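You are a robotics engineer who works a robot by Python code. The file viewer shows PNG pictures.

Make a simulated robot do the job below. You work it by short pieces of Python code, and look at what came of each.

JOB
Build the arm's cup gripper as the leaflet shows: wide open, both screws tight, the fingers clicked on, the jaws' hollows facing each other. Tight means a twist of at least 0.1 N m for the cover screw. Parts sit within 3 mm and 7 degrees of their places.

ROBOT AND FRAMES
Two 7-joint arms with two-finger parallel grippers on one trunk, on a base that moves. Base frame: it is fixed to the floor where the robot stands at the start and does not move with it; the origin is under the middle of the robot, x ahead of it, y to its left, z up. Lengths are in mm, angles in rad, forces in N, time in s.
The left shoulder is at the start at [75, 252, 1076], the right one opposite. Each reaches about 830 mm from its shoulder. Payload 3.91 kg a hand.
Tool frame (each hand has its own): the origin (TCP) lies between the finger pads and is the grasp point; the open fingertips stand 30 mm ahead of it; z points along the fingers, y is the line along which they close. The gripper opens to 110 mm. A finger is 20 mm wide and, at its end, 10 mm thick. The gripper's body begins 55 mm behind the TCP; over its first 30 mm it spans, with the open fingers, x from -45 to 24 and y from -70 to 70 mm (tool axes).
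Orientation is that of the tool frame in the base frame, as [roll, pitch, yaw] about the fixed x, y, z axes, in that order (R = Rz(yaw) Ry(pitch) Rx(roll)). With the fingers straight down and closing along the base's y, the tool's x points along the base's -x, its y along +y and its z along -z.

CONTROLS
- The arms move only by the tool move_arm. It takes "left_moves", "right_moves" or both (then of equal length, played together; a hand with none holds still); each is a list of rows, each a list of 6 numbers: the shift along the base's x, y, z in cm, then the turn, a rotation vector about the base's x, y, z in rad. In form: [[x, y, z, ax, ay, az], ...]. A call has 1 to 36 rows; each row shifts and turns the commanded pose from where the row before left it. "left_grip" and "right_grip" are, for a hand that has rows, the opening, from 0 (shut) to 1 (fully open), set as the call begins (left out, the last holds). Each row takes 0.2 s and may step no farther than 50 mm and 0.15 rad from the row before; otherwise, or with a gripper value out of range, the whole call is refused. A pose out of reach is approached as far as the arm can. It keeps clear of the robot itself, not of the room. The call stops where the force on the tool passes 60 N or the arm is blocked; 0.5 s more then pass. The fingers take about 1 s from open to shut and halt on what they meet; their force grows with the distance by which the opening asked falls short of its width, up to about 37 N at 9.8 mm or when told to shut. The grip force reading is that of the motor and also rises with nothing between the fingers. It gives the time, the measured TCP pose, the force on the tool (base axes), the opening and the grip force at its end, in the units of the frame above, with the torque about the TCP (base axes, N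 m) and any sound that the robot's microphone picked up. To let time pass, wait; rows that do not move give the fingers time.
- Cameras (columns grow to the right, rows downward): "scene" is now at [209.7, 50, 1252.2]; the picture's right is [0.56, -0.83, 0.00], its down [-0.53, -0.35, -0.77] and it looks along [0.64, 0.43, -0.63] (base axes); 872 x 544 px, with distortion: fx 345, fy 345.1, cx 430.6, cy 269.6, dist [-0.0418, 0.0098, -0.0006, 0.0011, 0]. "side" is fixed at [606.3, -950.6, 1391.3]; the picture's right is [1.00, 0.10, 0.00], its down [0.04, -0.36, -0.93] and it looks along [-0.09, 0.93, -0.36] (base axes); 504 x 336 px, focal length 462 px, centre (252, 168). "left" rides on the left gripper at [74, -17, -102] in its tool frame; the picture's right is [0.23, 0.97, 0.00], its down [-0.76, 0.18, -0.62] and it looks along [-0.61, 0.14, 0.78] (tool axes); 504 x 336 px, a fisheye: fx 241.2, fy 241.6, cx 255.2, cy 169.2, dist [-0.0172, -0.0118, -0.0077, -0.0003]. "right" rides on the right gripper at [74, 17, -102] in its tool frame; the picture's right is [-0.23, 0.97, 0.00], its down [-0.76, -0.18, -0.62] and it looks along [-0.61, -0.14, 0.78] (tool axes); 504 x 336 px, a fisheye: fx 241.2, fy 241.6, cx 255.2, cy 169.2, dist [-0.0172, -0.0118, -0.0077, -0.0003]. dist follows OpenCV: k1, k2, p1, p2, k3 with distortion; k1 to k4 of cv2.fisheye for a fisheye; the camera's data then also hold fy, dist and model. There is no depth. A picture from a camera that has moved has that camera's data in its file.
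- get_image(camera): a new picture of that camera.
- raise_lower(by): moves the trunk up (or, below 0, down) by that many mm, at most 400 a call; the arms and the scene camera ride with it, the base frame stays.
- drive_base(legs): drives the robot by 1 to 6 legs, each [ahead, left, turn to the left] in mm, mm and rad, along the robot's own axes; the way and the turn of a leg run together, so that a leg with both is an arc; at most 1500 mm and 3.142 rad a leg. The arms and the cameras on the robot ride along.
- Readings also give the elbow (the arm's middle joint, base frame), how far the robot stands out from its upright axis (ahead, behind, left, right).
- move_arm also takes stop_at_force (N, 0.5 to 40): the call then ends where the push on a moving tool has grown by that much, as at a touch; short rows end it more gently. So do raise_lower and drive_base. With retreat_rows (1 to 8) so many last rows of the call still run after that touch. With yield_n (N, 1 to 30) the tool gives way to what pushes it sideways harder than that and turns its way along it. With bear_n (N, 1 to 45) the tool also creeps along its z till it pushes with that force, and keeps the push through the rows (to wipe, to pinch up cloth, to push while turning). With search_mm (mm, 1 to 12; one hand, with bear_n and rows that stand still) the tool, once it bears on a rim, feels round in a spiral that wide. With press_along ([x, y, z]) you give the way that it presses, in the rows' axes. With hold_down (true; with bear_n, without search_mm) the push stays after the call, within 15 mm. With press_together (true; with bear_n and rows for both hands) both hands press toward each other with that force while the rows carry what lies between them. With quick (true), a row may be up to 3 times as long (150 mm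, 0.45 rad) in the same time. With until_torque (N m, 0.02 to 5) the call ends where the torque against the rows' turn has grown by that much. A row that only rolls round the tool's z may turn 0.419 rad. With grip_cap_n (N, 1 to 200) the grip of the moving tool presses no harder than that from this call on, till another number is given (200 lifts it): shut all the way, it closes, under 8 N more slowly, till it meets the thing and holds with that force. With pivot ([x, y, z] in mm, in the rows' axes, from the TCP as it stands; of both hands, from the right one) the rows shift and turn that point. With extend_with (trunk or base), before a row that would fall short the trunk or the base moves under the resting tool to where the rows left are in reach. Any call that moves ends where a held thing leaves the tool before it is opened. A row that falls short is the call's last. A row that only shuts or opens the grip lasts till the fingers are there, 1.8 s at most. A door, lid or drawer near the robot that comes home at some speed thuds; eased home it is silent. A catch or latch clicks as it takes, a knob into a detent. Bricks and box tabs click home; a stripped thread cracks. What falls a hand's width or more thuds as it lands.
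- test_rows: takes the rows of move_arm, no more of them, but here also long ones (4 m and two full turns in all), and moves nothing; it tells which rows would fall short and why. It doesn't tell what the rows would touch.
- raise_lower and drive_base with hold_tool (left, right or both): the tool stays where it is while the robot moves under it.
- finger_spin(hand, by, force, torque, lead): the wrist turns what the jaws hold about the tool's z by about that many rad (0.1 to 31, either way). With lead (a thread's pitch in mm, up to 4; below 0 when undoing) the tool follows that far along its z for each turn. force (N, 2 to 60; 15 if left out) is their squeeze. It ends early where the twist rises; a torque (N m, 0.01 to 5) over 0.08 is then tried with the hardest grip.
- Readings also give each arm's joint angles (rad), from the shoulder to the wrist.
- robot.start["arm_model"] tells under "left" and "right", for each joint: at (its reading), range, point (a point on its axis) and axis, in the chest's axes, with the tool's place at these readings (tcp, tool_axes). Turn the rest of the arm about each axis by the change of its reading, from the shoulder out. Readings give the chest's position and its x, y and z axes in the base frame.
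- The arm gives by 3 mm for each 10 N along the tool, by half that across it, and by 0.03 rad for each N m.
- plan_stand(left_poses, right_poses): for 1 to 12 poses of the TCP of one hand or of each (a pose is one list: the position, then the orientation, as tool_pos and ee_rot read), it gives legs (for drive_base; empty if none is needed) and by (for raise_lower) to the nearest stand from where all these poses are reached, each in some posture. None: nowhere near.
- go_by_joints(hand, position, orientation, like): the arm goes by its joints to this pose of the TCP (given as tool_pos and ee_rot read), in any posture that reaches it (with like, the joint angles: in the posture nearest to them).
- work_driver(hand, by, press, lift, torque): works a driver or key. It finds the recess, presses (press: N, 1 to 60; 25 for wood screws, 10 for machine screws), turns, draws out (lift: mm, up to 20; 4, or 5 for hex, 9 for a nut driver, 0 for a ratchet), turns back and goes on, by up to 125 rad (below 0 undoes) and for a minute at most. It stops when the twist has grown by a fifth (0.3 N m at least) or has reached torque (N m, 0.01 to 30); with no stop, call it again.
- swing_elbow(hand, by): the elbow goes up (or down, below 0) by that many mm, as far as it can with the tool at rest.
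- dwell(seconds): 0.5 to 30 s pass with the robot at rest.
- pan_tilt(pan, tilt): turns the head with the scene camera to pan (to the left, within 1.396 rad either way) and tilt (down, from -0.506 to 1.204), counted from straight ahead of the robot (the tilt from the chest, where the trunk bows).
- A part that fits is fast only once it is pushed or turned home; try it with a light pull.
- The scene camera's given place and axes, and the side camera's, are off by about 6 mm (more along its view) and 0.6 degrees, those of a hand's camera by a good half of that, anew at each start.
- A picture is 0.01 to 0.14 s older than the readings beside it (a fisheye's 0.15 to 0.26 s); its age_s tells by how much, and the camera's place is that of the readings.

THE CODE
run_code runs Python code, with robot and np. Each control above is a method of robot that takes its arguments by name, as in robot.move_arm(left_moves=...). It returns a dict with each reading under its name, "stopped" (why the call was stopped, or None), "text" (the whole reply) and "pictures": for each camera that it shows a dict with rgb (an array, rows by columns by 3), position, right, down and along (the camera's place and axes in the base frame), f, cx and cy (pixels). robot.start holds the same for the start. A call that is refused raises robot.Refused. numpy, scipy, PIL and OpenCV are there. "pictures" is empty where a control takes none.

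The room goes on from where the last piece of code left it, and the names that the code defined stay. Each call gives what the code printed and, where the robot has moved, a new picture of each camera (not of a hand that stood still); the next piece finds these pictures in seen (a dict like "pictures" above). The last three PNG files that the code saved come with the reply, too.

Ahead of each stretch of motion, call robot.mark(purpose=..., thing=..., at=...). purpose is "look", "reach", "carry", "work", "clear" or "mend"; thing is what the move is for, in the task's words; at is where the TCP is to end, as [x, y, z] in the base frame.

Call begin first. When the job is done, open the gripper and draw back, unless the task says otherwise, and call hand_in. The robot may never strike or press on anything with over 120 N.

Request:
begin()

```text
The code runs in /workdir/runs/start0.
time_s: 0.0
left_tool_pos: [411.4, 130.2, 1071.9]
left_ee_rot: [-3.141, 0.0, -3.141]
left_contact_force: [-0.6, -0.3, 0.6]
left_torque: [0.01, 0.01, 0.01]
left_width: 110.1
left_finger_force: 0.1
left_joint angles: [2.52, 0.62, -1.447, 1.969, 2.018, -1.761, 1.414]
left_elbow: [341.8, 421.4, 1191.2]
right_tool_pos: [407.5, -144.8, 1128.7]
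right_ee_rot: [3.141, 0.001, 3.14]
right_contact_force: [-0.7, 0.4, 0.6]
right_torque: [-0.05, -0.01, -0.01]
right_width: 109.8
right_finger_force: 0.0
right_joint angles: [2.428, 0.585, -1.166, 1.885, -1.107, 2.011, -1.681]
right_elbow: [351.2, -412.4, 1176.3]
trunk travel left (down, up): [-340.0, 175.0]
robot x, y, heading: [2.8, -0.2, -0.002]
stands out: [457.0, 309.0, 486.0, 485.0]
chest position: [58.4, 0.6, 1086.0]
chest axes: [[0.8536, 0.0, -0.521], [0.0, 1.0, 0.0], [0.521, 0.0, 0.8536]]
head pan, tilt: [0.588, 0.686]
at 0 s; pictures: scene, right, left, side
```

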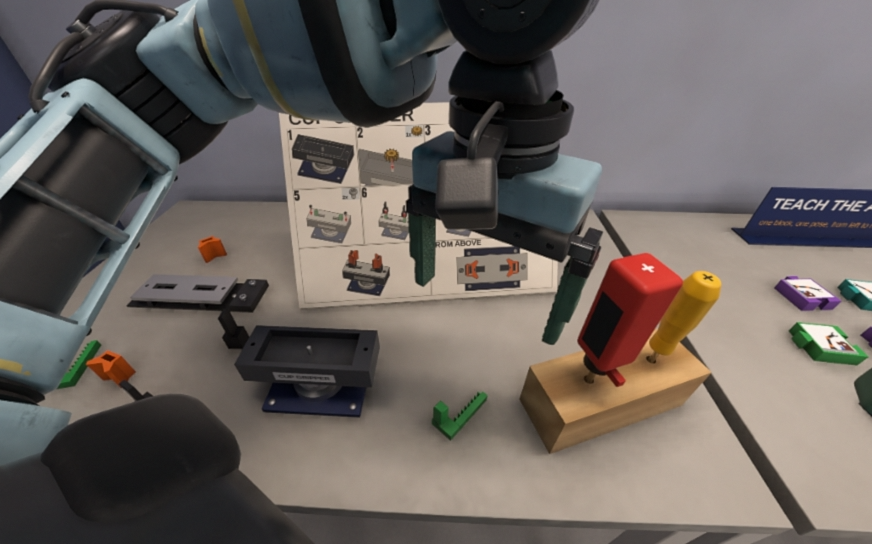

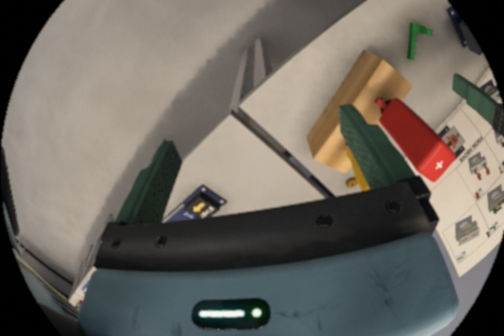

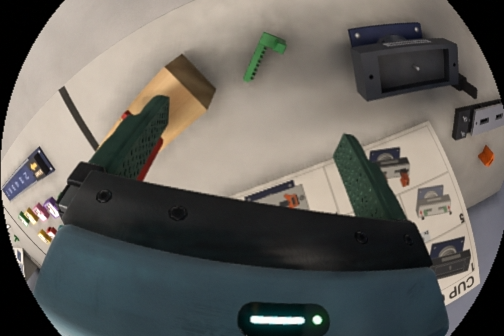

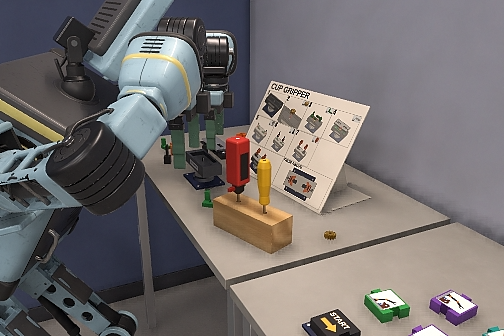

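```python
import cv2, os, json
from PIL import Image
S=robot.start
print(S.keys())
for k,p in S['pictures'].items():
    print(k,{a:(b if a!='rgb' else b.shape) for a,b in p.items()})
print(S['arm_model'])
def save(p,name,box=None,scale=3):
    im=p['rgb'] if isinstance(p,dict) else p
    if box: im=im[box[1]:box[3],box[0]:box[2]]
    im=cv2.resize(im,None,fx=scale,fy=scale,interpolation=cv2.INTER_CUBIC)
    Image.fromarray(im).save(name)
save(S['pictures']['scene'],'a.png',(260,90,600,320),4)
save(S['pictures']['side'],'b.png',(140,60,400,260),5)
save(S['pictures']['left'],'c.png',None,3)
print(os.listdir('.'))
```

```text
dict_keys(['stopped', 'text', 'time_s', 'left_tool_pos', 'left_ee_rot', 'left_contact_force', 'left_torque', 'left_width', 'left_finger_force', 'left_joint angles', 'left_elbow', 'right_tool_pos', 'right_ee_rot', 'right_contact_force', 'right_torque', 'right_width', 'right_finger_force', 'right_joint angles', 'right_elbow', 'trunk travel left (down, up)', 'robot x, y, heading', 'stands out', 'chest position', 'chest axes', 'head pan, tilt', 'pictures', 'arm_model'])
scene {'position': array([ 209.7,   50. , 1252.2]), 'right': array([ 0.5552, -0.8317,  0.    ]), 'down': array([-0.5267, -0.3515, -0.774 ]), 'along': array([ 0.6438,  0.4297, -0.6332]), 'f': 345.0, 'cx': 430.6, 'cy': 269.6, 'fy': 345.1, 'dist': array([-0.0418,  0.0098, -0.0006,  0.0011,  0.    ]), 'model': 'radial', 'age_s': 0.096, 'rgb': (544, 872, 3)}
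right {'position': array([ 333. , -127.3, 1232.2]), 'right': array([ 0.2277,  0.9737, -0.0018]), 'down': array([ 0.7622, -0.1771,  0.6227]), 'along': array([ 0.606 , -0.1432, -0.7825]), 'f': 241.2, 'cx': 255.2, 'cy': 169.2, 'fy': 241.6, 'dist': array([-0.0172, -0.0118, -0.0077, -0.0003]), 'model': 'fisheye', 'age_s': 0.165, 'rgb': (336, 504, 3)}
left {'position': array([ 338.2,  112.8, 1175.8]), 'right': array([-2.269e-01,  9.739e-01, -1.000e-04]), 'down': array([0.7616, 0.1775, 0.6232]), 'along': array([ 0.607 ,  0.1413, -0.782 ]), 'f': 241.2, 'cx': 255.2, 'cy': 169.2, 'fy': 241.6, 'dist': array([-0.0172, -0.0118, -0.0077, -0.0003]), 'model': 'fisheye', 'age_s': 0.242, 'rgb': (336, 504, 3)}
side {'position': array([ 606.3, -950.6, 1391.3]), 'right': array([0.9952, 0.0975, 0.    ]), 'down': array([ 0.0354, -0.3608, -0.932 ]), 'along': array([-0.0909,  0.9275, -0.3625]), 'f': 461.6, 'cx': 252.0, 'cy': 168.0, 'age_s': 0.092, 'rgb': (336, 504, 3)}
{'left': {'at': [2.52078, 0.61872, -1.4474, 1.96838, 2.01812, -1.76069, 1.41372], 'range': [[-1.15192, 2.96706], [-0.40143, 2.56563], [-2.56563, 2.56563], [0.03491, 2.51327], [-2.86234, 2.86234], [-2.00713, 2.00713], [-3.00197, 3.00197]], 'point': [[20.0, 182.0, 0.0], [20.0, 252.0, 0.0], [67.3, 309.9, 66.2], [184.8, 420.8, 236.7], [203.8, 332.1, 285.0], [210.7, 129.5, 335.4], [239.3, 129.5, 288.4]], 'axis': [[0.0, -1.0, 0.0], [-0.8134, 0.0, 0.5818], [-0.4739, -0.58, -0.6626], [0.8487, -0.1003, -0.5192], [-0.0329, 0.9699, -0.2411], [-0.843, -0.1565, -0.5146], [-0.521, 0.0, 0.8536]], 'slides': [False, False, False, False, False, False, False], 'tcp': [309.7, 129.5, 173.2], 'tool_axes': [[-0.8536, 0.0, -0.521], [0.0, 1.0, 0.0], [0.521, 0.0, -0.8536]]}, 'right': {'at': [2.4281, 0.58503, -1.16553, 1.88513, -1.10654, 2.00992, -1.68058],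 'range': [[-1.15192, 2.96706], [-0.40143, 2.56563], [-2.56563, 2.56563], [0.03491, 2.51327], [-2.86234, 2.86234], [-2.00713, 2.00713], [-3.00197, 3.00197]], 'point': [[20.0, -182.0, 0.0], [20.0, -252.0, 0.0], [74.5, -307.1, 62.9], [202.6, -412.8, 229.0], [205.1, -333.0, 293.8], [176.6, -145.2, 380.6], [205.3, -145.1, 333.6]], 'axis': [[0.0, -1.0, 0.0], [0.7561, 0.0, -0.6544], [0.5456, -0.5522, 0.6304], [-0.8374, -0.3286, 0.4368], [-0.1363, 0.8994, 0.4154], [-0.8483, 0.1106, -0.5178], [0.521, 0.0004, -0.8535]], 'slides': [False, False, False, False, False, False, False], 'tcp': [275.6, -145.1, 218.4], 'tool_axes': [[-0.8535, 0.0011, -0.521], [0.0007, 1.0, 0.0009], [0.521, 0.0004, -0.8535]]}}
['now.json', '.link', '.new', 'a.png', '.mark', 'c.png', '.shown', 'printed.txt', 'pics', 'b.png']
at 0 s; pictures: a.png, b.png, c.png
```

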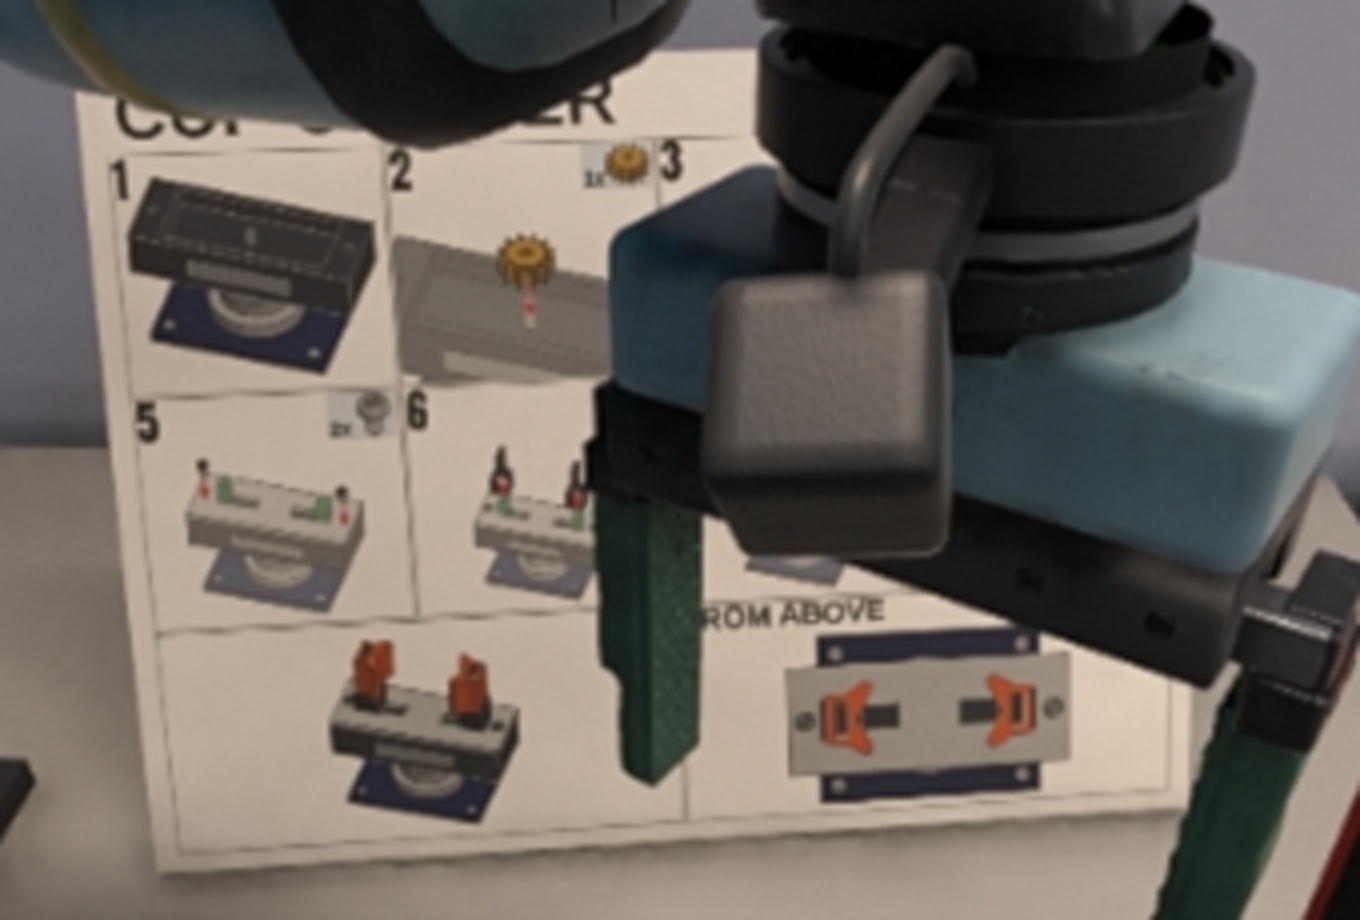

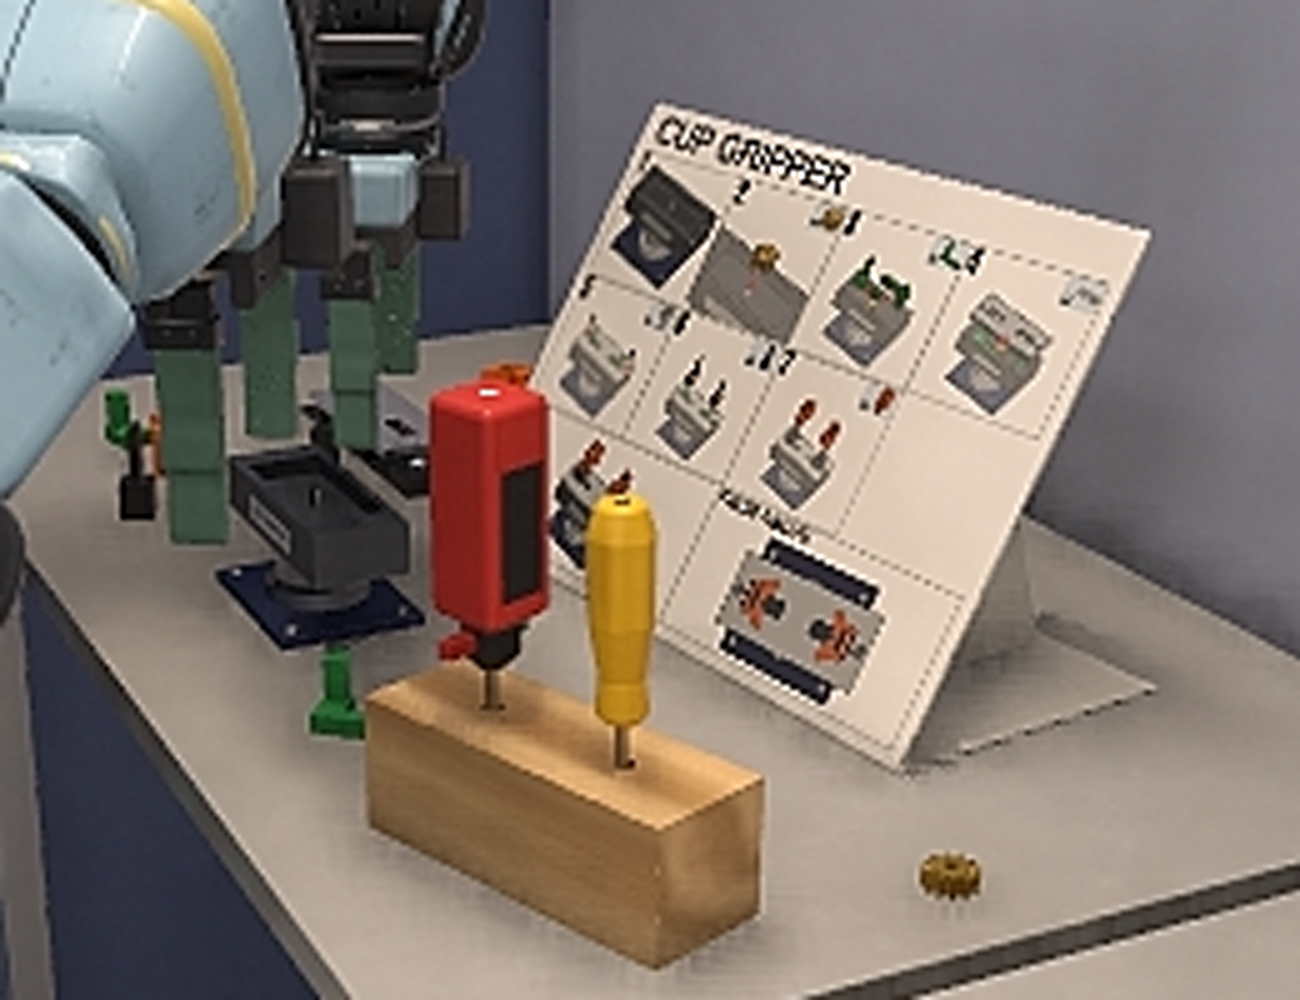

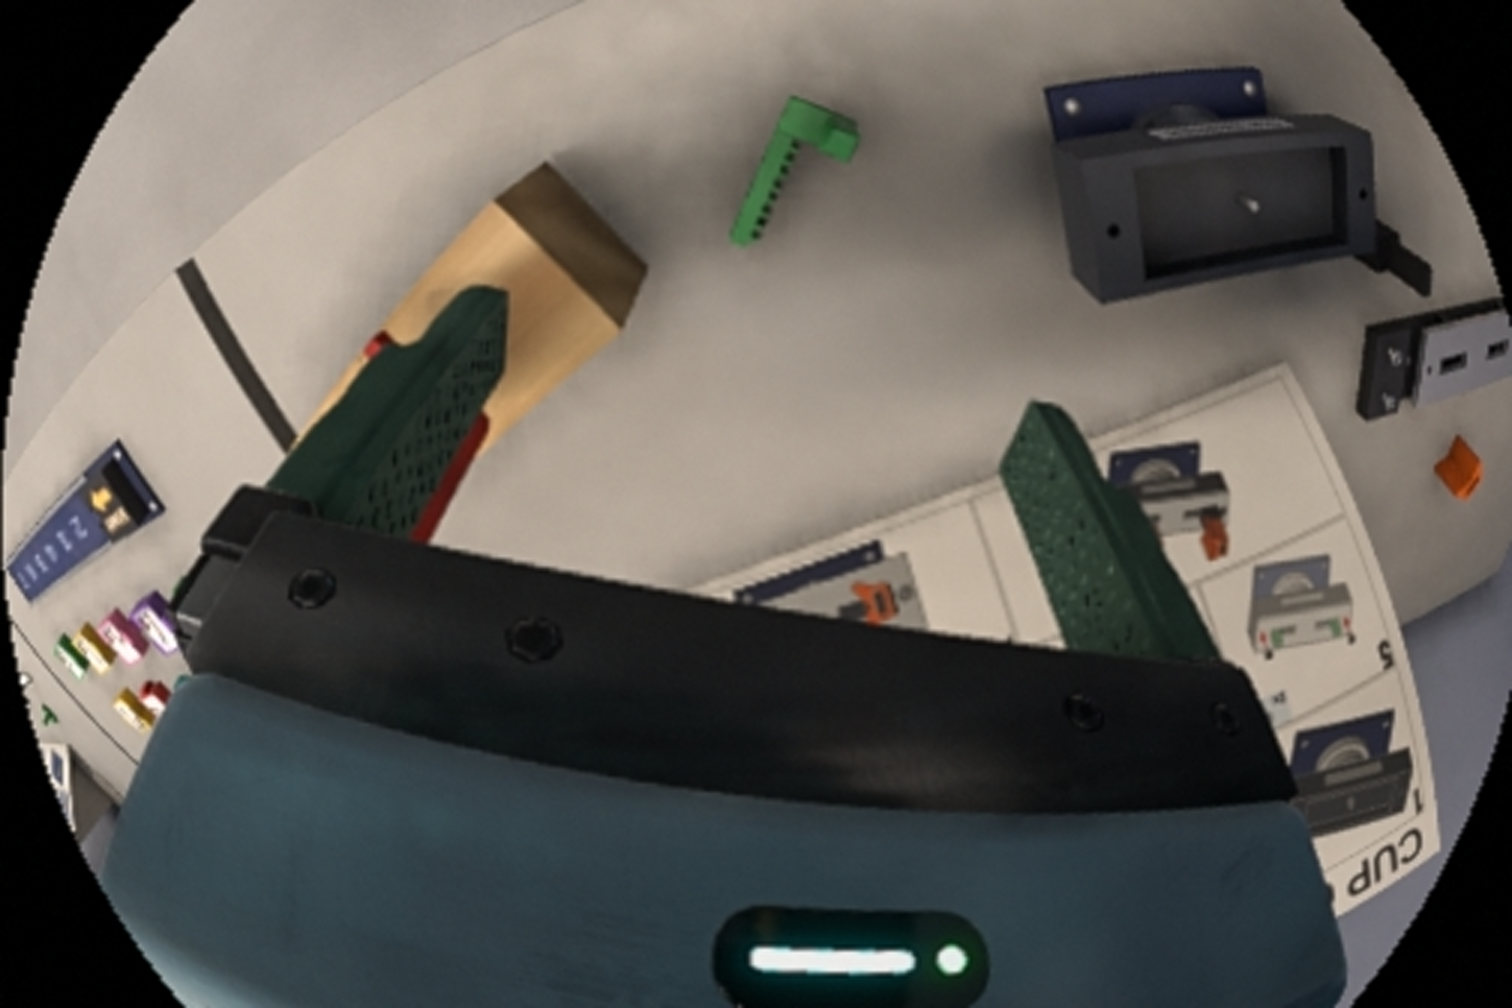

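```python
from scipy.spatial.transform import Rotation as Rot
def Kof(p): return np.array([[p['f'],0,p['cx']],[0,p.get('fy',p['f']),p['cy']],[0,0,1.]])
def Rof(p): return np.stack([p['right'],p['down'],p['along']],1)
def ray(p,uv):
    uv=np.array(uv,float).reshape(-1,1,2)
    m=p.get('model')
    if m=='fisheye':
        # own inversion, works to wide angles
        xy=(uv.reshape(-1,2)-[p['cx'],p['cy']])/[p['f'],p['fy']]
        td=np.linalg.norm(xy,axis=1); k=p['dist']; t=td.copy()
        for _ in range(20):
            t2=t*t
            t=t-(t*(1+k[0]*t2+k[1]*t2**2+k[2]*t2**3+k[3]*t2**4)-td)/(1+3*k[0]*t2+5*k[1]*t2**2+7*k[2]*t2**3+9*k[3]*t2**4)
        d=np.c_[xy/np.maximum(td,1e-9)[:,None]*np.sin(t)[:,None],np.cos(t)]
    else:
        n=cv2.undistortPoints(uv,Kof(p),np.array(p.get('dist',np.zeros(5)),float)).reshape(-1,2)
        d=np.c_[n,np.ones(len(n))]
    d=d@Rof(p).T
    d/=np.linalg.norm(d,axis=1)[:,None]
    return d if len(d)>1 else d[0]
def proj(p,X):
    X=np.array(X,float); sh=X.shape; X=X.reshape(-1,3)
    c=(X-p['position'])@Rof(p)
    if p.get('model')=='fisheye':
        r=np.linalg.norm(c[:,:2],axis=1); t=np.arctan2(r,c[:,2]); k=p['dist']; t2=t*t
        td=t*(1+k[0]*t2+k[1]*t2**2+k[2]*t2**3+k[3]*t2**4)
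        xy=c[:,:2]/np.maximum(r,1e-9)[:,None]*td[:,None]
    else:
        x=c[:,0]/c[:,2]; y=c[:,1]/c[:,2]; k=np.array(p.get('dist',np.zeros(5)),float)
        r2=x*x+y*y; g=1+k[0]*r2+k[1]*r2**2+k[4]*r2**3
        xy=np.c_[x*g+2*k[2]*x*y+k[3]*(r2+2*x*x), y*g+k[2]*(r2+2*y*y)+2*k[3]*x*y]
    uv=xy*[p['f'],p.get('fy',p['f'])]+[p['cx'],p['cy']]
    return uv.reshape(sh[:-1]+(2,))
def onz(p,uv,z):
    d=np.atleast_2d(ray(p,uv)); o=p['position']
    r=o+d*((z-o[2])/d[:,2])[:,None]
    return r if len(r)>1 else r[0]
def tri(*obs):
    A=np.zeros((3,3));b=np.zeros(3)
    for p,uv in obs:
        d=ray(p,uv);M=np.eye(3)-np.outer(d,d);A+=M;b+=M@p['position']
    X=np.linalg.solve(A,b)
    res=[np.linalg.norm(np.cross(X-p['position'],ray(p,uv))) for p,uv in obs]
    return X.round(1),np.round(res,1)
np.set_printoptions(suppress=True,precision=3,linewidth=160)
P0=S['pictures']
sc,sd,lf,rt=P0['scene'],P0['side'],P0['left'],P0['right']
print('pin',tri((sc,(309,346)),(lf,(418,68.5)),(sd,(203,158))))
print('red top',tri((sc,(648,268)),(rt,(439,165)),(sd,(238,138.5))))
print('yellow top',tri((sc,(708,278)),(sd,(264.5,160))))
print('block corner bottom',tri((sc,(550,453)),(lf,(182,54)),(sd,(214,225))))
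print('plate screw',tri((sc,(353,406)),(lf,(357,35)),(sd,(198.5,186))))
print('plate screw',tri((sc,(273,403)),(lf,(416,29)),(sd,(187.5,174.5))))
print('leaflet corner',tri((sc,(300,308)),(lf,(428,121))))
save(sc,'a.png',(40,220,400,440),4)
save(sc,'b.png',(400,230,760,470),4)
```

```text
pin (array([338.2, 310.9, 927.2]), array([3.9, 3.9, 2.7]))
red top (array([ 481.2,   22.7, 1082.2]), array([0.8, 3.1, 2.5]))
yellow top (array([ 543.1,  -30.7, 1051.4]), array([0.4, 0.4]))
block corner bottom (array([417.4,  30.2, 856.2]), array([1. , 0.9, 0.3]))
plate screw (array([333.9, 247.8, 862.7]), array([2.7, 3. , 1.2]))
plate screw (array([281.4, 333.7, 862.2]), array([3.1, 4.4, 1.8]))
leaflet corner (array([403.4, 418.4, 880. ]), array([1.9, 1.9]))
at 0 s; pictures: a.png, b.png
```

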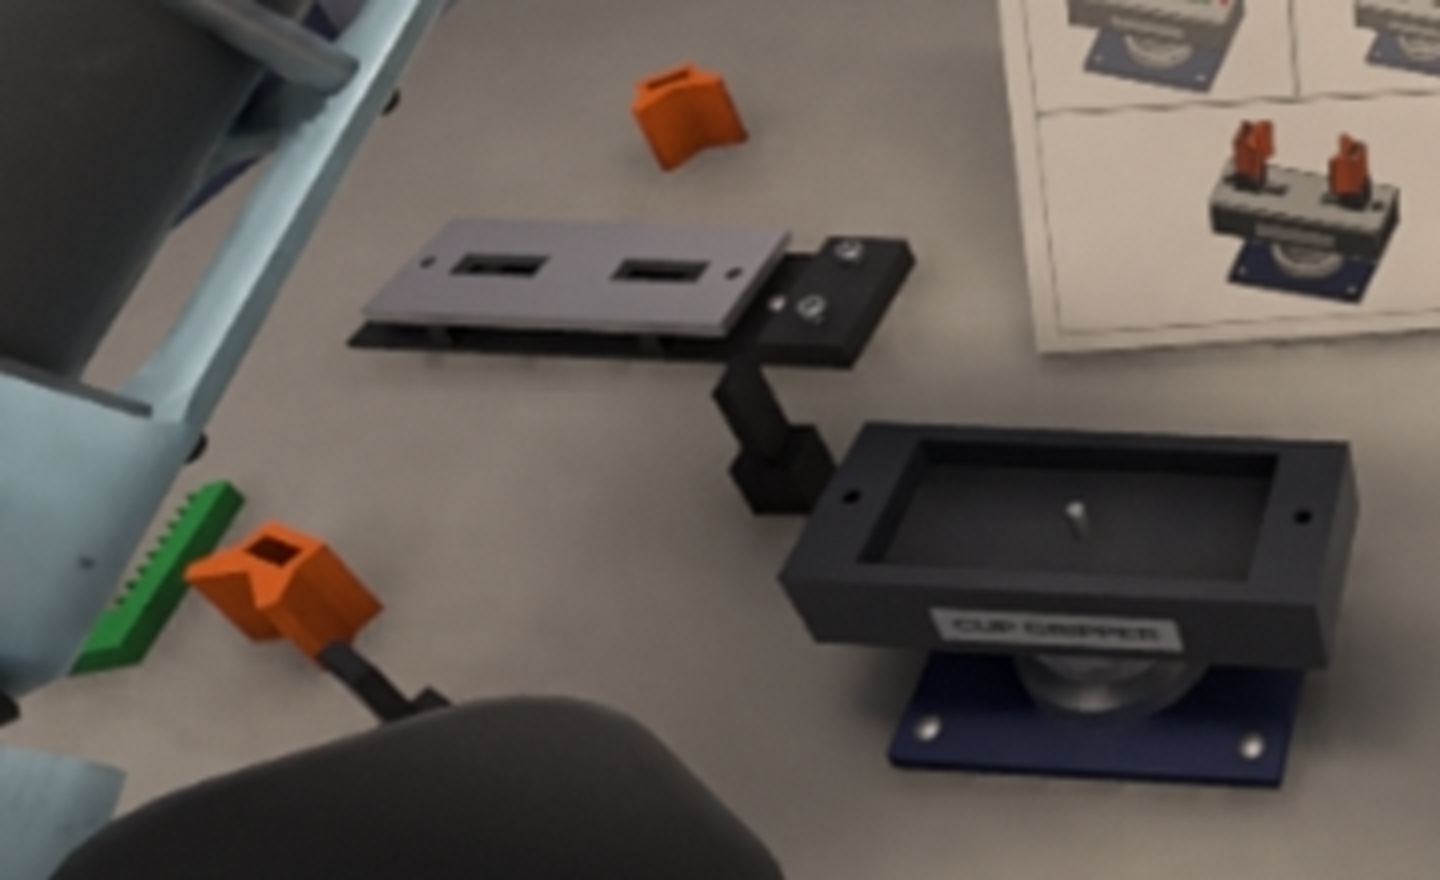

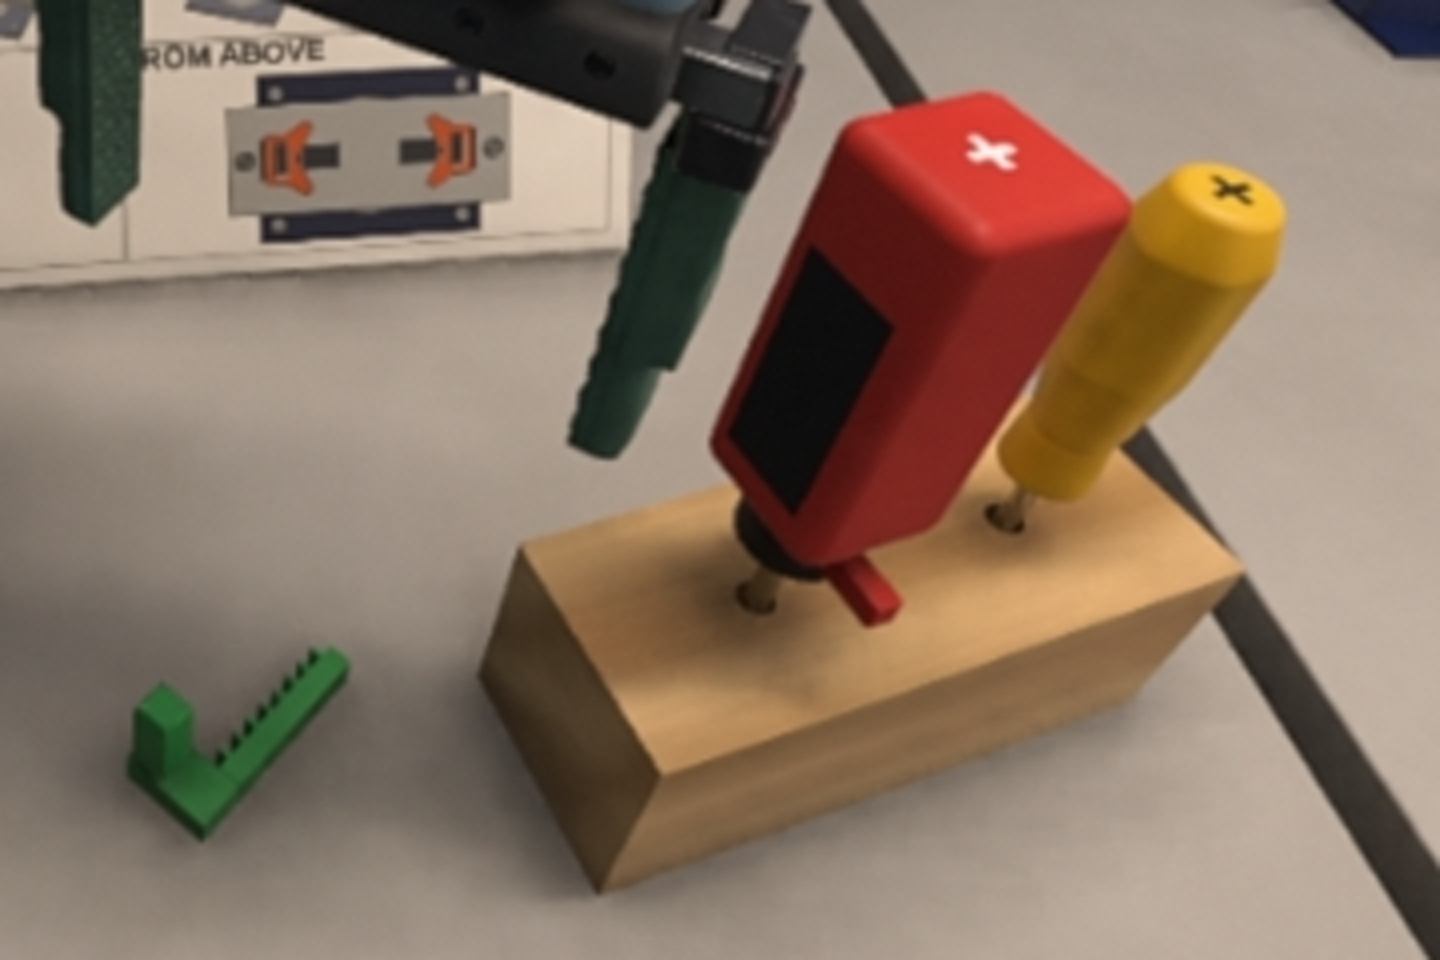

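```python
ZT=856
for n,uv in dict(edge1=(280,506),edge2=(800,531),rackA=(450,437),rackAtip=(484,398),rackB_tip=(97,347),rackB_end=(68,388),jaw1=(121,376),jaw2=(212,256),fing1=(237,343),fing2=(152,408),tray_l=(128,306),tray_r=(252,311),tray_rb=(269,284),leaf_l=(300,308),leaf_r=(556,293),back1=(190,202),back2=(600,210),plate_fl=(263,411),plate_fr=(360,416)).items():
    print(n,onz(sc,uv,ZT).round(0))
print('gear',onz(sd,(330,236),ZT+4))
print('edge',onz(sd,(228,281),ZT),onz(sd,(146,171),ZT),onz(sd,(448,219),ZT))
print('leaf r',onz(sd,(320.5,214),ZT),onz(sd,(371,198),ZT))
print('finger2',onz(sd,(167.4,163.5),ZT))
def ortho(p,c,z,half=(400,400),res=1.,ang=0.):
    # picture: up = direction ang, right = ang-90deg
    u=np.array([np.cos(ang),np.sin(ang)]); r=np.array([np.sin(ang),-np.cos(ang)])
    xs=np.arange(-half[0],half[0],res); ys=np.arange(-half[1],half[1],res)
    X,Y=np.meshgrid(xs,ys)
    W=np.dstack([c[0]+X*r[0]-Y*u[0],c[1]+X*r[1]-Y*u[1],np.full_like(X,z)])
    uv=proj(p,W).astype(np.float32)
    front=((W-p['position'])@p['along'])>0
    im=cv2.remap(p['rgb'],uv[...,0],uv[...,1],cv2.INTER_CUBIC)
    im[~front]=0
    return im
Image.fromarray(ortho(sc,(400,250),ZT,(600,350),0.8,0.588)).save('a.png')
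```

```text
edge1 [218. 237. 856.]
edge2 [ 479. -197.  856.]
rackA [373. 132. 856.]
rackAtip [438. 122. 856.]
rackB_tip [192. 626. 856.]
rackB_end [142. 579. 856.]
jaw1 [191. 541. 856.]
jaw2 [411. 695. 856.]
fing1 [315. 460. 856.]
fing2 [194. 456. 856.]
tray_l [256. 682. 856.]
tray_r [367. 498. 856.]
tray_rb [423. 531. 856.]
leaf_l [415. 439. 856.]
leaf_r [678. 109. 856.]
back1 [502. 955. 856.]
back2 [1013.  113.  856.]
plate_fl [272. 338. 856.]
plate_fr [334. 235. 856.]
gear [693.98   -3.624 860.   ]
edge [ 484.878 -194.663  856.   ] [142.682 360.595 856.   ] [992.226 117.806 856.   ]
leaf r [677.198 114.428 856.   ] [818.817 225.071 856.   ]
finger2 [191.829 432.503 856.   ]
at 0 s; pictures: a.png
```

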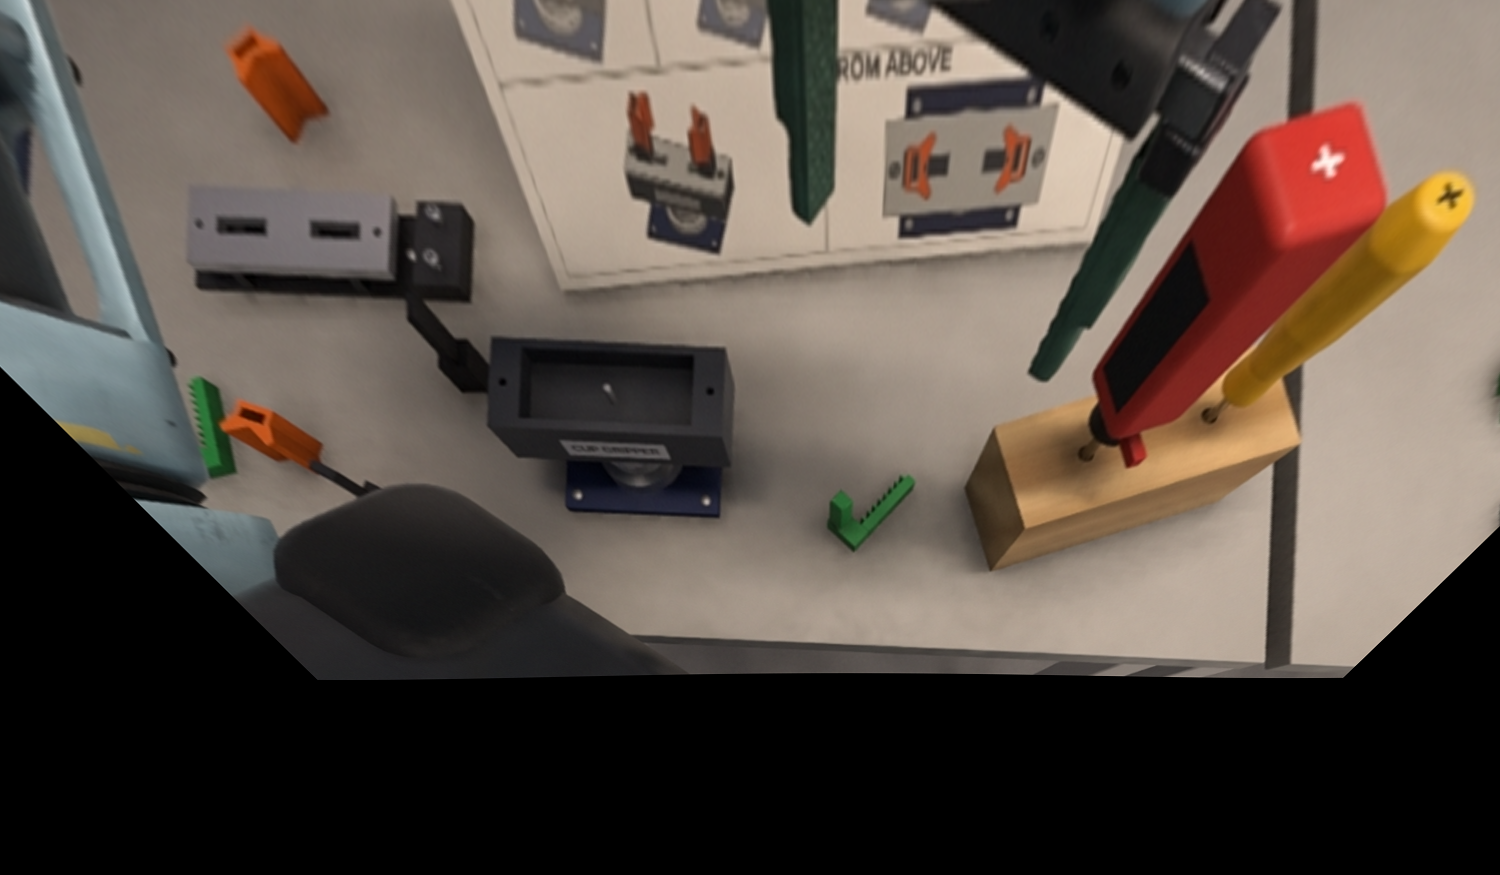

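```python
TH=0.5415
def Rz(a): return Rot.from_euler('z',a).as_matrix()
RD=np.diag([-1.,1,-1])
def T2B(p): return Rz(TH)@np.array(p,float)
def B2T(p): return np.array(p,float)@Rz(TH)
def Rtool(psi): return Rz(TH+psi)@RD
def eul(R): return Rot.from_matrix(R).as_euler('xyz')
def pose(p,psi): return list(T2B(p))+list(eul(Rtool(psi)))
Rp=[((593,-361,888),0),((450,92,950),0),((400,-60,905),0.8),((424,-228,1110),0.3),((640,247,1050),0.6),((450,160,1110),0.6),((450,24,1110),0.6)]
Lp=[((420,430,905),-0.7),((450,45,970),0),((600,358,900),-1.57),((450,92,990),-1.57),((507,232,900),0),((391,278,900),0),((710,384,900),0),((442,365,900),0),((450,140,1050),0)]
r=robot.plan_stand(left_poses=[pose(*a) for a in Lp],right_poses=[pose(*a) for a in Rp])
print(r['text'])
last=S
def cur(h,r=None):
    r=r or last
    return np.array(r[h+'_tool_pos'],float),Rot.from_euler('xyz',r[h+'_ee_rot']).as_matrix()
def test_at(h,p,psi,u0,v0,dth=0):
    pr=Rz(-dth)@(np.array(p,float)-[u0,v0,0]); Rr=Rz(psi-dth)@RD
    p0,R0=cur(h)
    row=list((pr-p0)/10)+list(Rot.from_matrix(Rr@R0.T).as_rotvec())
    return robot.test_rows(**{h+'_moves':[row]})['text']
for st in [(60,170)]:
    for a in Rp: print('R',a,test_at('right',*a,*st))
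    for a in Lp: print('L',a,test_at('left',*a,*st))
```

```text
legs: None
by: None
R ((593, -361, 888), 0) every row is in reach
R ((450, 92, 950), 0) every row is in reach
R ((400, -60, 905), 0.8) every row is in reach
R ((424, -228, 1110), 0.3) right hand would fall short: row 1 (row 1: joint 1, 6 at its end (1 is at the shoulder); short by 6.0 mm and 0.0 rad; another posture of the arm reaches the last pose; with extend_with the robot looks for a place from which the rows are in reach)
R ((640, 247, 1050), 0.6) right hand would fall short: row 1 (row 1: the arm would meet the robot's body; short by 12.0 mm and 0.017 rad; the last pose is in reach with the trunk moved by 50.0 mm; with extend_with the robot looks for a place from which the rows are in reach)
R ((450, 160, 1110), 0.6) every row is in reach
R ((450, 24, 1110), 0.6) every row is in reach
L ((420, 430, 905), -0.7) every row is in reach
L ((450, 45, 970), 0) left hand would fall short: row 1 (row 1: the arm would meet the other arm; short by 99.0 mm and 0.0 rad; the last pose is in reach with the trunk moved by 100.0 mm; with extend_with the robot looks for a place from which the rows are in reach)
L ((600, 358, 900), -1.57) every row is in reach
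L ((450, 92, 990), -1.57) left hand would fall short: row 1 (row 1: the arm would meet the other arm; short by 48.0 mm and 0.332 rad; the last pose is in reach with the trunk moved by -100.0 mm; with extend_with the robot looks for a place from which the rows are in reach)
L ((507, 232, 900), 0) every row is in reach
L ((391, 278, 900), 0) every row is in reach
L ((710, 384, 900), 0) every row is in reach
L ((442, 365, 900), 0) every row is in reach
L ((450, 140, 1050), 0) every row is in reach
at 0 s; pictures: scene, side
```

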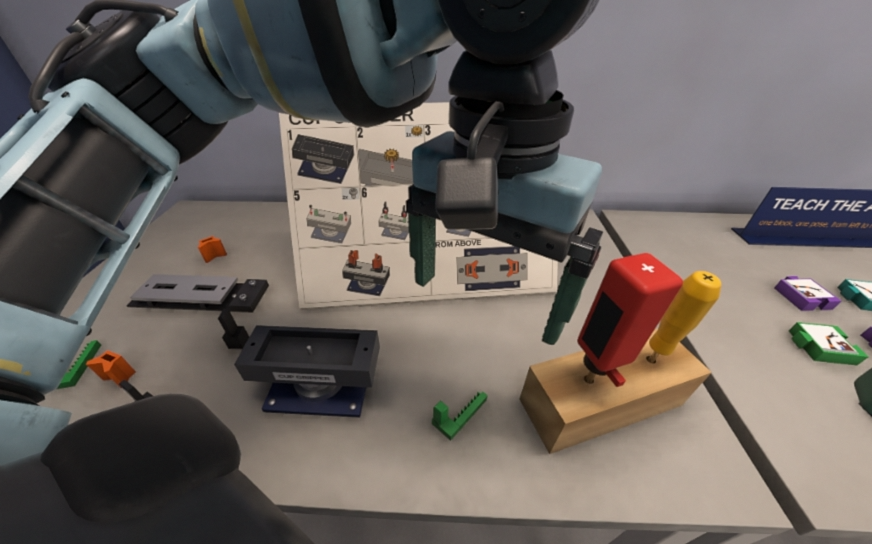

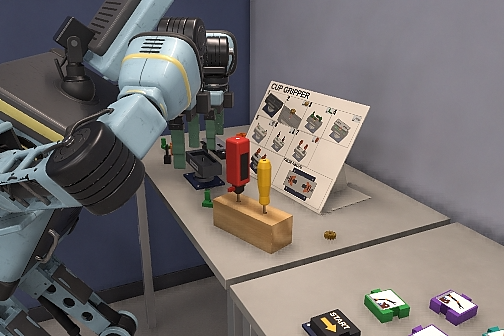

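```python
Rp=[((593,-361,888),0),((593,-361,1000),0),((450,92,950),0),((400,-60,905),0.8),((424,-228,1110),0.3),((424,-228,1040),0.3),((640,247,1050),0.6),((640,247,1050),0.0),((640,247,1020),1.0),((450,160,1110),0.6),((450,24,1110),0.6)]
for st in [(60,200,0),(40,190,0),(50,160,0.1),(60,220,0),(80,200,0)]:
    print(st)
    for a in Rp:
        t=test_at('right',*a,*st)
        if 'every' not in t: print('  R',a,t[35:170])
    for a in Lp:
        t=test_at('left',*a,*st)
        if 'every' not in t and 'other arm' not in t: print('  L',a,t[35:170])
save(sd,'a.png',(0,130,300,336),4)
save(rt,'b.png',None,3)
```

```text
(60, 200, 0)
  R ((593, -361, 888), 0) (row 1: joint 7 at its end (1 is at the shoulder); short by 20.0 mm and 0.0 rad; another posture of the arm reaches the last pose; with
  R ((593, -361, 1000), 0) (row 1: joint 7 at its end (1 is at the shoulder); short by 23.0 mm and 0.0 rad; another posture of the arm reaches the last pose; with
  R ((424, -228, 1110), 0.3) (row 1: joint 1, 6 at its end (1 is at the shoulder); short by 35.0 mm and 0.035 rad; another posture of the arm reaches the last pose;
  R ((640, 247, 1020), 1.0) (row 1: joint 7 at its end (1 is at the shoulder); short by 17.0 mm and 0.07 rad; another posture of the arm reaches the last pose; wit
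(40, 190, 0)
  R ((593, -361, 888), 0) (row 1: joint 7 at its end (1 is at the shoulder); short by 19.0 mm and 0.0 rad; another posture of the arm reaches the last pose; with
  R ((593, -361, 1000), 0) (row 1: joint 7 at its end (1 is at the shoulder); short by 26.0 mm and 0.0 rad; another posture of the arm reaches the last pose; with
  R ((424, -228, 1110), 0.3) (row 1: joint 1, 6 at its end (1 is at the shoulder); short by 6.0 mm and 0.0 rad; another posture of the arm reaches the last pose; wi
  R ((640, 247, 1050), 0.6) (row 1: the arm would meet the robot's body; short by 11.0 mm and 0.017 rad; the last pose is in reach with the trunk moved by 50.0 mm;
  R ((640, 247, 1050), 0.0) (row 1: the arm would meet the robot's body; short by 11.0 mm and 0.0 rad; the last pose is in reach with the trunk moved by 50.0 mm; w
  R ((640, 247, 1020), 1.0) (row 1: joint 7 at its end (1 is at the shoulder); short by 32.0 mm and 0.122 rad; another posture of the arm reaches the last pose; wi
(50, 160, 0.1)
  R ((400, -60, 905), 0.8) (row 1: joint 4 at its end (1 is at the shoulder); short by 6.0 mm and 0.017 rad; the last pose is in reach with the trunk moved by 50.
  R ((424, -228, 1110), 0.3) (row 1: joint 1, 6 at its end (1 is at the shoulder); short by 53.0 mm and 0.035 rad; another posture of the arm reaches the last pose;
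  R ((640, 247, 1020), 1.0) (row 1: joint 7 at its end (1 is at the shoulder); short by 11.0 mm and 0.035 rad; another posture of the arm reaches the last pose; wi
(60, 220, 0)
  R ((593, -361, 888), 0) (row 1: joint 7 at its end (1 is at the shoulder); short by 41.0 mm and 0.0 rad; another posture of the arm reaches the last pose; with
  R ((593, -361, 1000), 0) (row 1: joint 7 at its end (1 is at the shoulder); short by 44.0 mm and 0.0 rad; another posture of the arm reaches the last pose; with
  R ((424, -228, 1110), 0.3) (row 1: joint 1, 6 at its end (1 is at the shoulder); short by 54.0 mm and 0.052 rad; another posture of the arm reaches the last pose;
  R ((640, 247, 1020), 1.0) (row 1: joint 7 at its end (1 is at the shoulder); short by 15.0 mm and 0.052 rad; another posture of the arm reaches the last pose; wi
(80, 200, 0)
  R ((593, -361, 888), 0) (row 1: joint 7 at its end (1 is at the shoulder); short by 10.0 mm and 0.0 rad; another posture of the arm reaches the last pose; with
  R ((593, -361, 1000), 0) (row 1: joint 7 at its end (1 is at the shoulder); short by 13.0 mm and 0.0 rad; another posture of the arm reaches the last pose; with
  R ((400, -60, 905), 0.8) (row 1: joint 4 at its end (1 is at the shoulder); short by 20.0 mm and 0.052 rad; the last pose is in reach with the trunk moved by 50
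  R ((424, -228, 1110), 0.3) (row 1: joint 1, 6 at its end (1 is at the shoulder); short by 49.0 mm and 0.052 rad; another posture of the arm reaches the last pose;
at 0 s; pictures: scene, side, a.png, b.png
```

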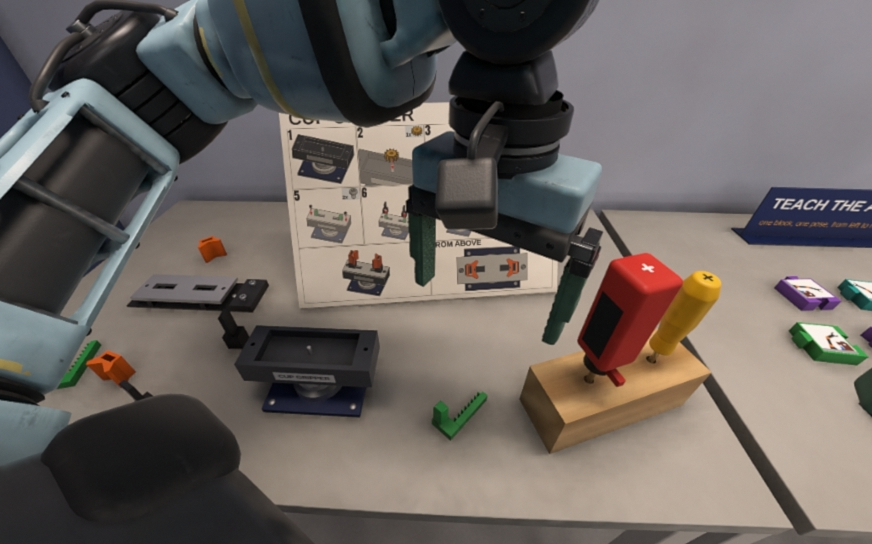

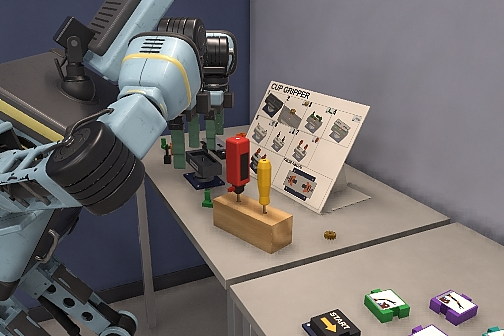

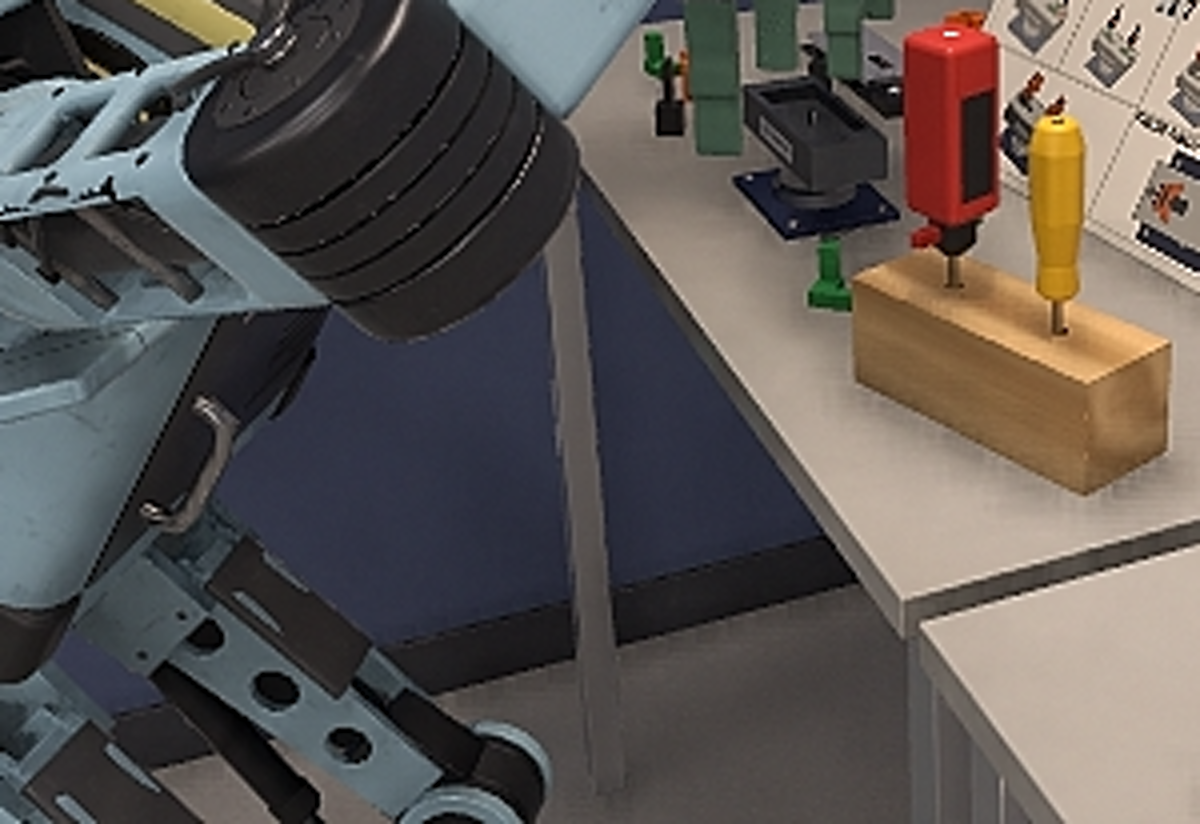

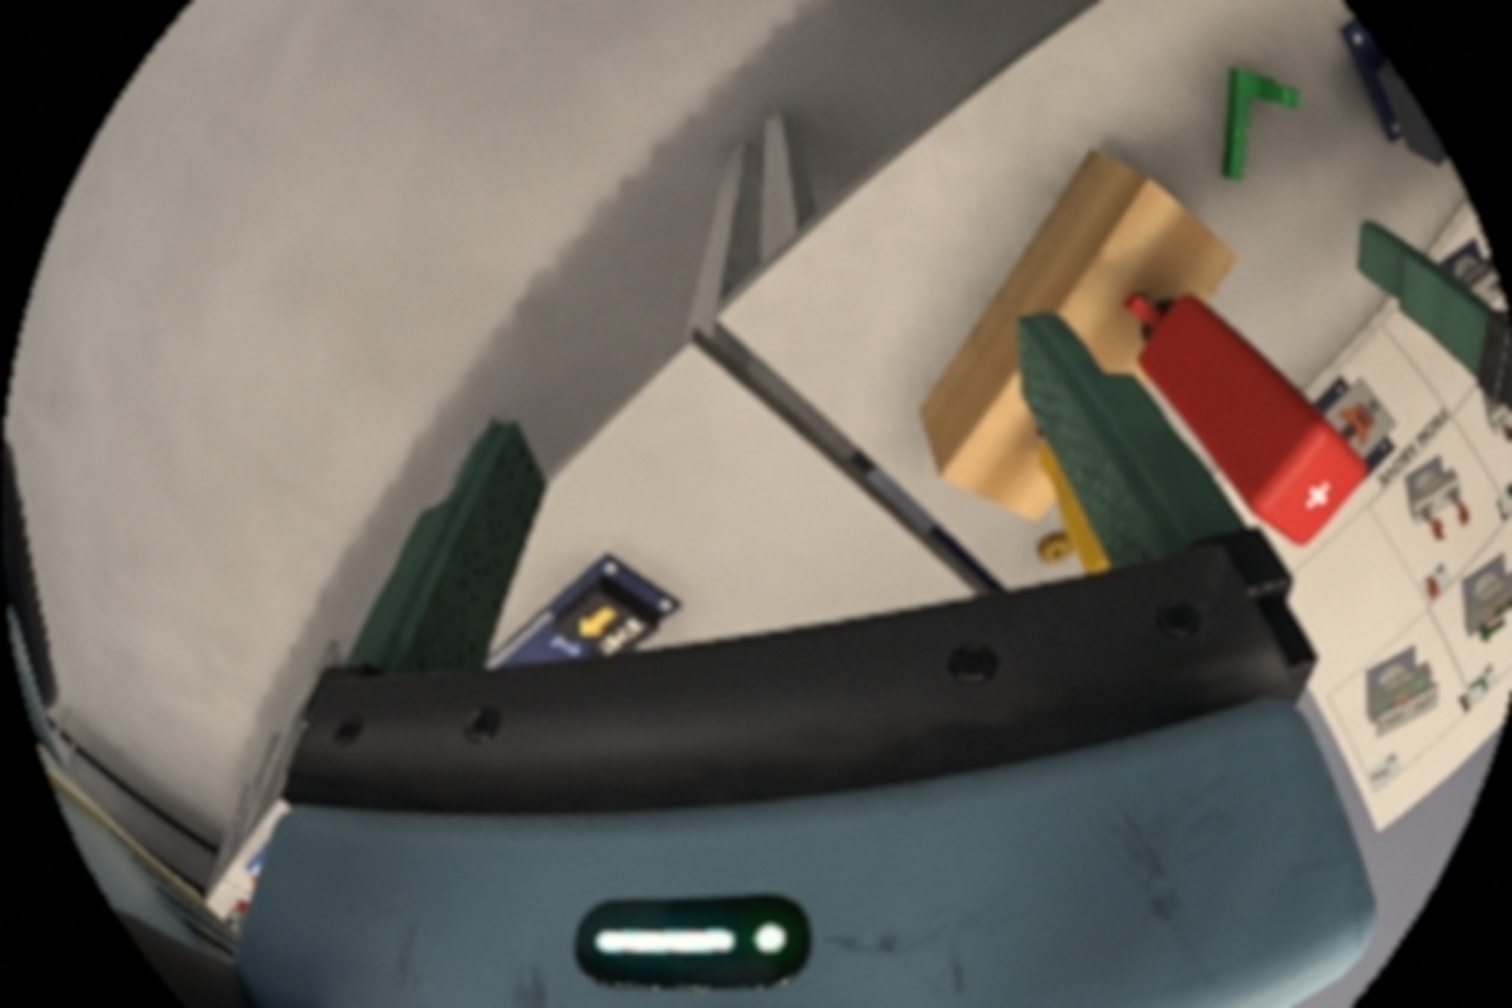

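```python
print('skirting bottom',B2T(onz(sd,[(130,130+712/4),(200,130+655/4)],0)))
print('leg',B2T(onz(sd,(608/4,130+793/4),0)))
print('wall corner', B2T(ray(sd,(250,50))), B2T(sd['position']))
print('scene wall corner',B2T(ray(sc,(20,72))),B2T(sc['position']))
a=B2T(sd['position'])[:2];da=B2T(ray(sd,(250,50)))[:2];b=B2T(sc['position'])[:2];db=B2T(ray(sc,(20,72)))[:2]
t=np.linalg.solve(np.c_[da,-db],b-a);print(a+da*t[0])
print('leaflet top right',B2T(tri((sd,(370,106.5)),(rt,(459.5,277)))[0]))
print('leaflet top left',B2T(tri((sd,(271.5,80.5)),(lf,(480,283)))[0]))
print('leaflet bottom',B2T([415,439,856]),B2T([678,111,856]))
print('gear',B2T(tri((sd,(330,234)),(rt,(351,183)))[0]))
```

```text
skirting bottom [[276.035 718.511   0.   ]
 [607.495 680.497   0.   ]]
leg [334.789 537.887   0.   ]
wall corner [ 0.422  0.898 -0.12 ] [   29.6   -1127.104  1391.3  ]
scene wall corner [ 0.64   0.762 -0.099] [ 205.471  -65.237 1252.2  ]
[941.282 811.599]
leaflet top right [ 779.602 -234.818 1121.7  ]
leaflet top left [ 721.849  185.245 1122.5  ]
leaflet bottom [581.899 162.295 856.   ] [ 638.215 -254.336  856.   ]
gear [ 593.938 -361.321  867.7  ]
at 0 s; pictures: none, as the robot has not moved
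```

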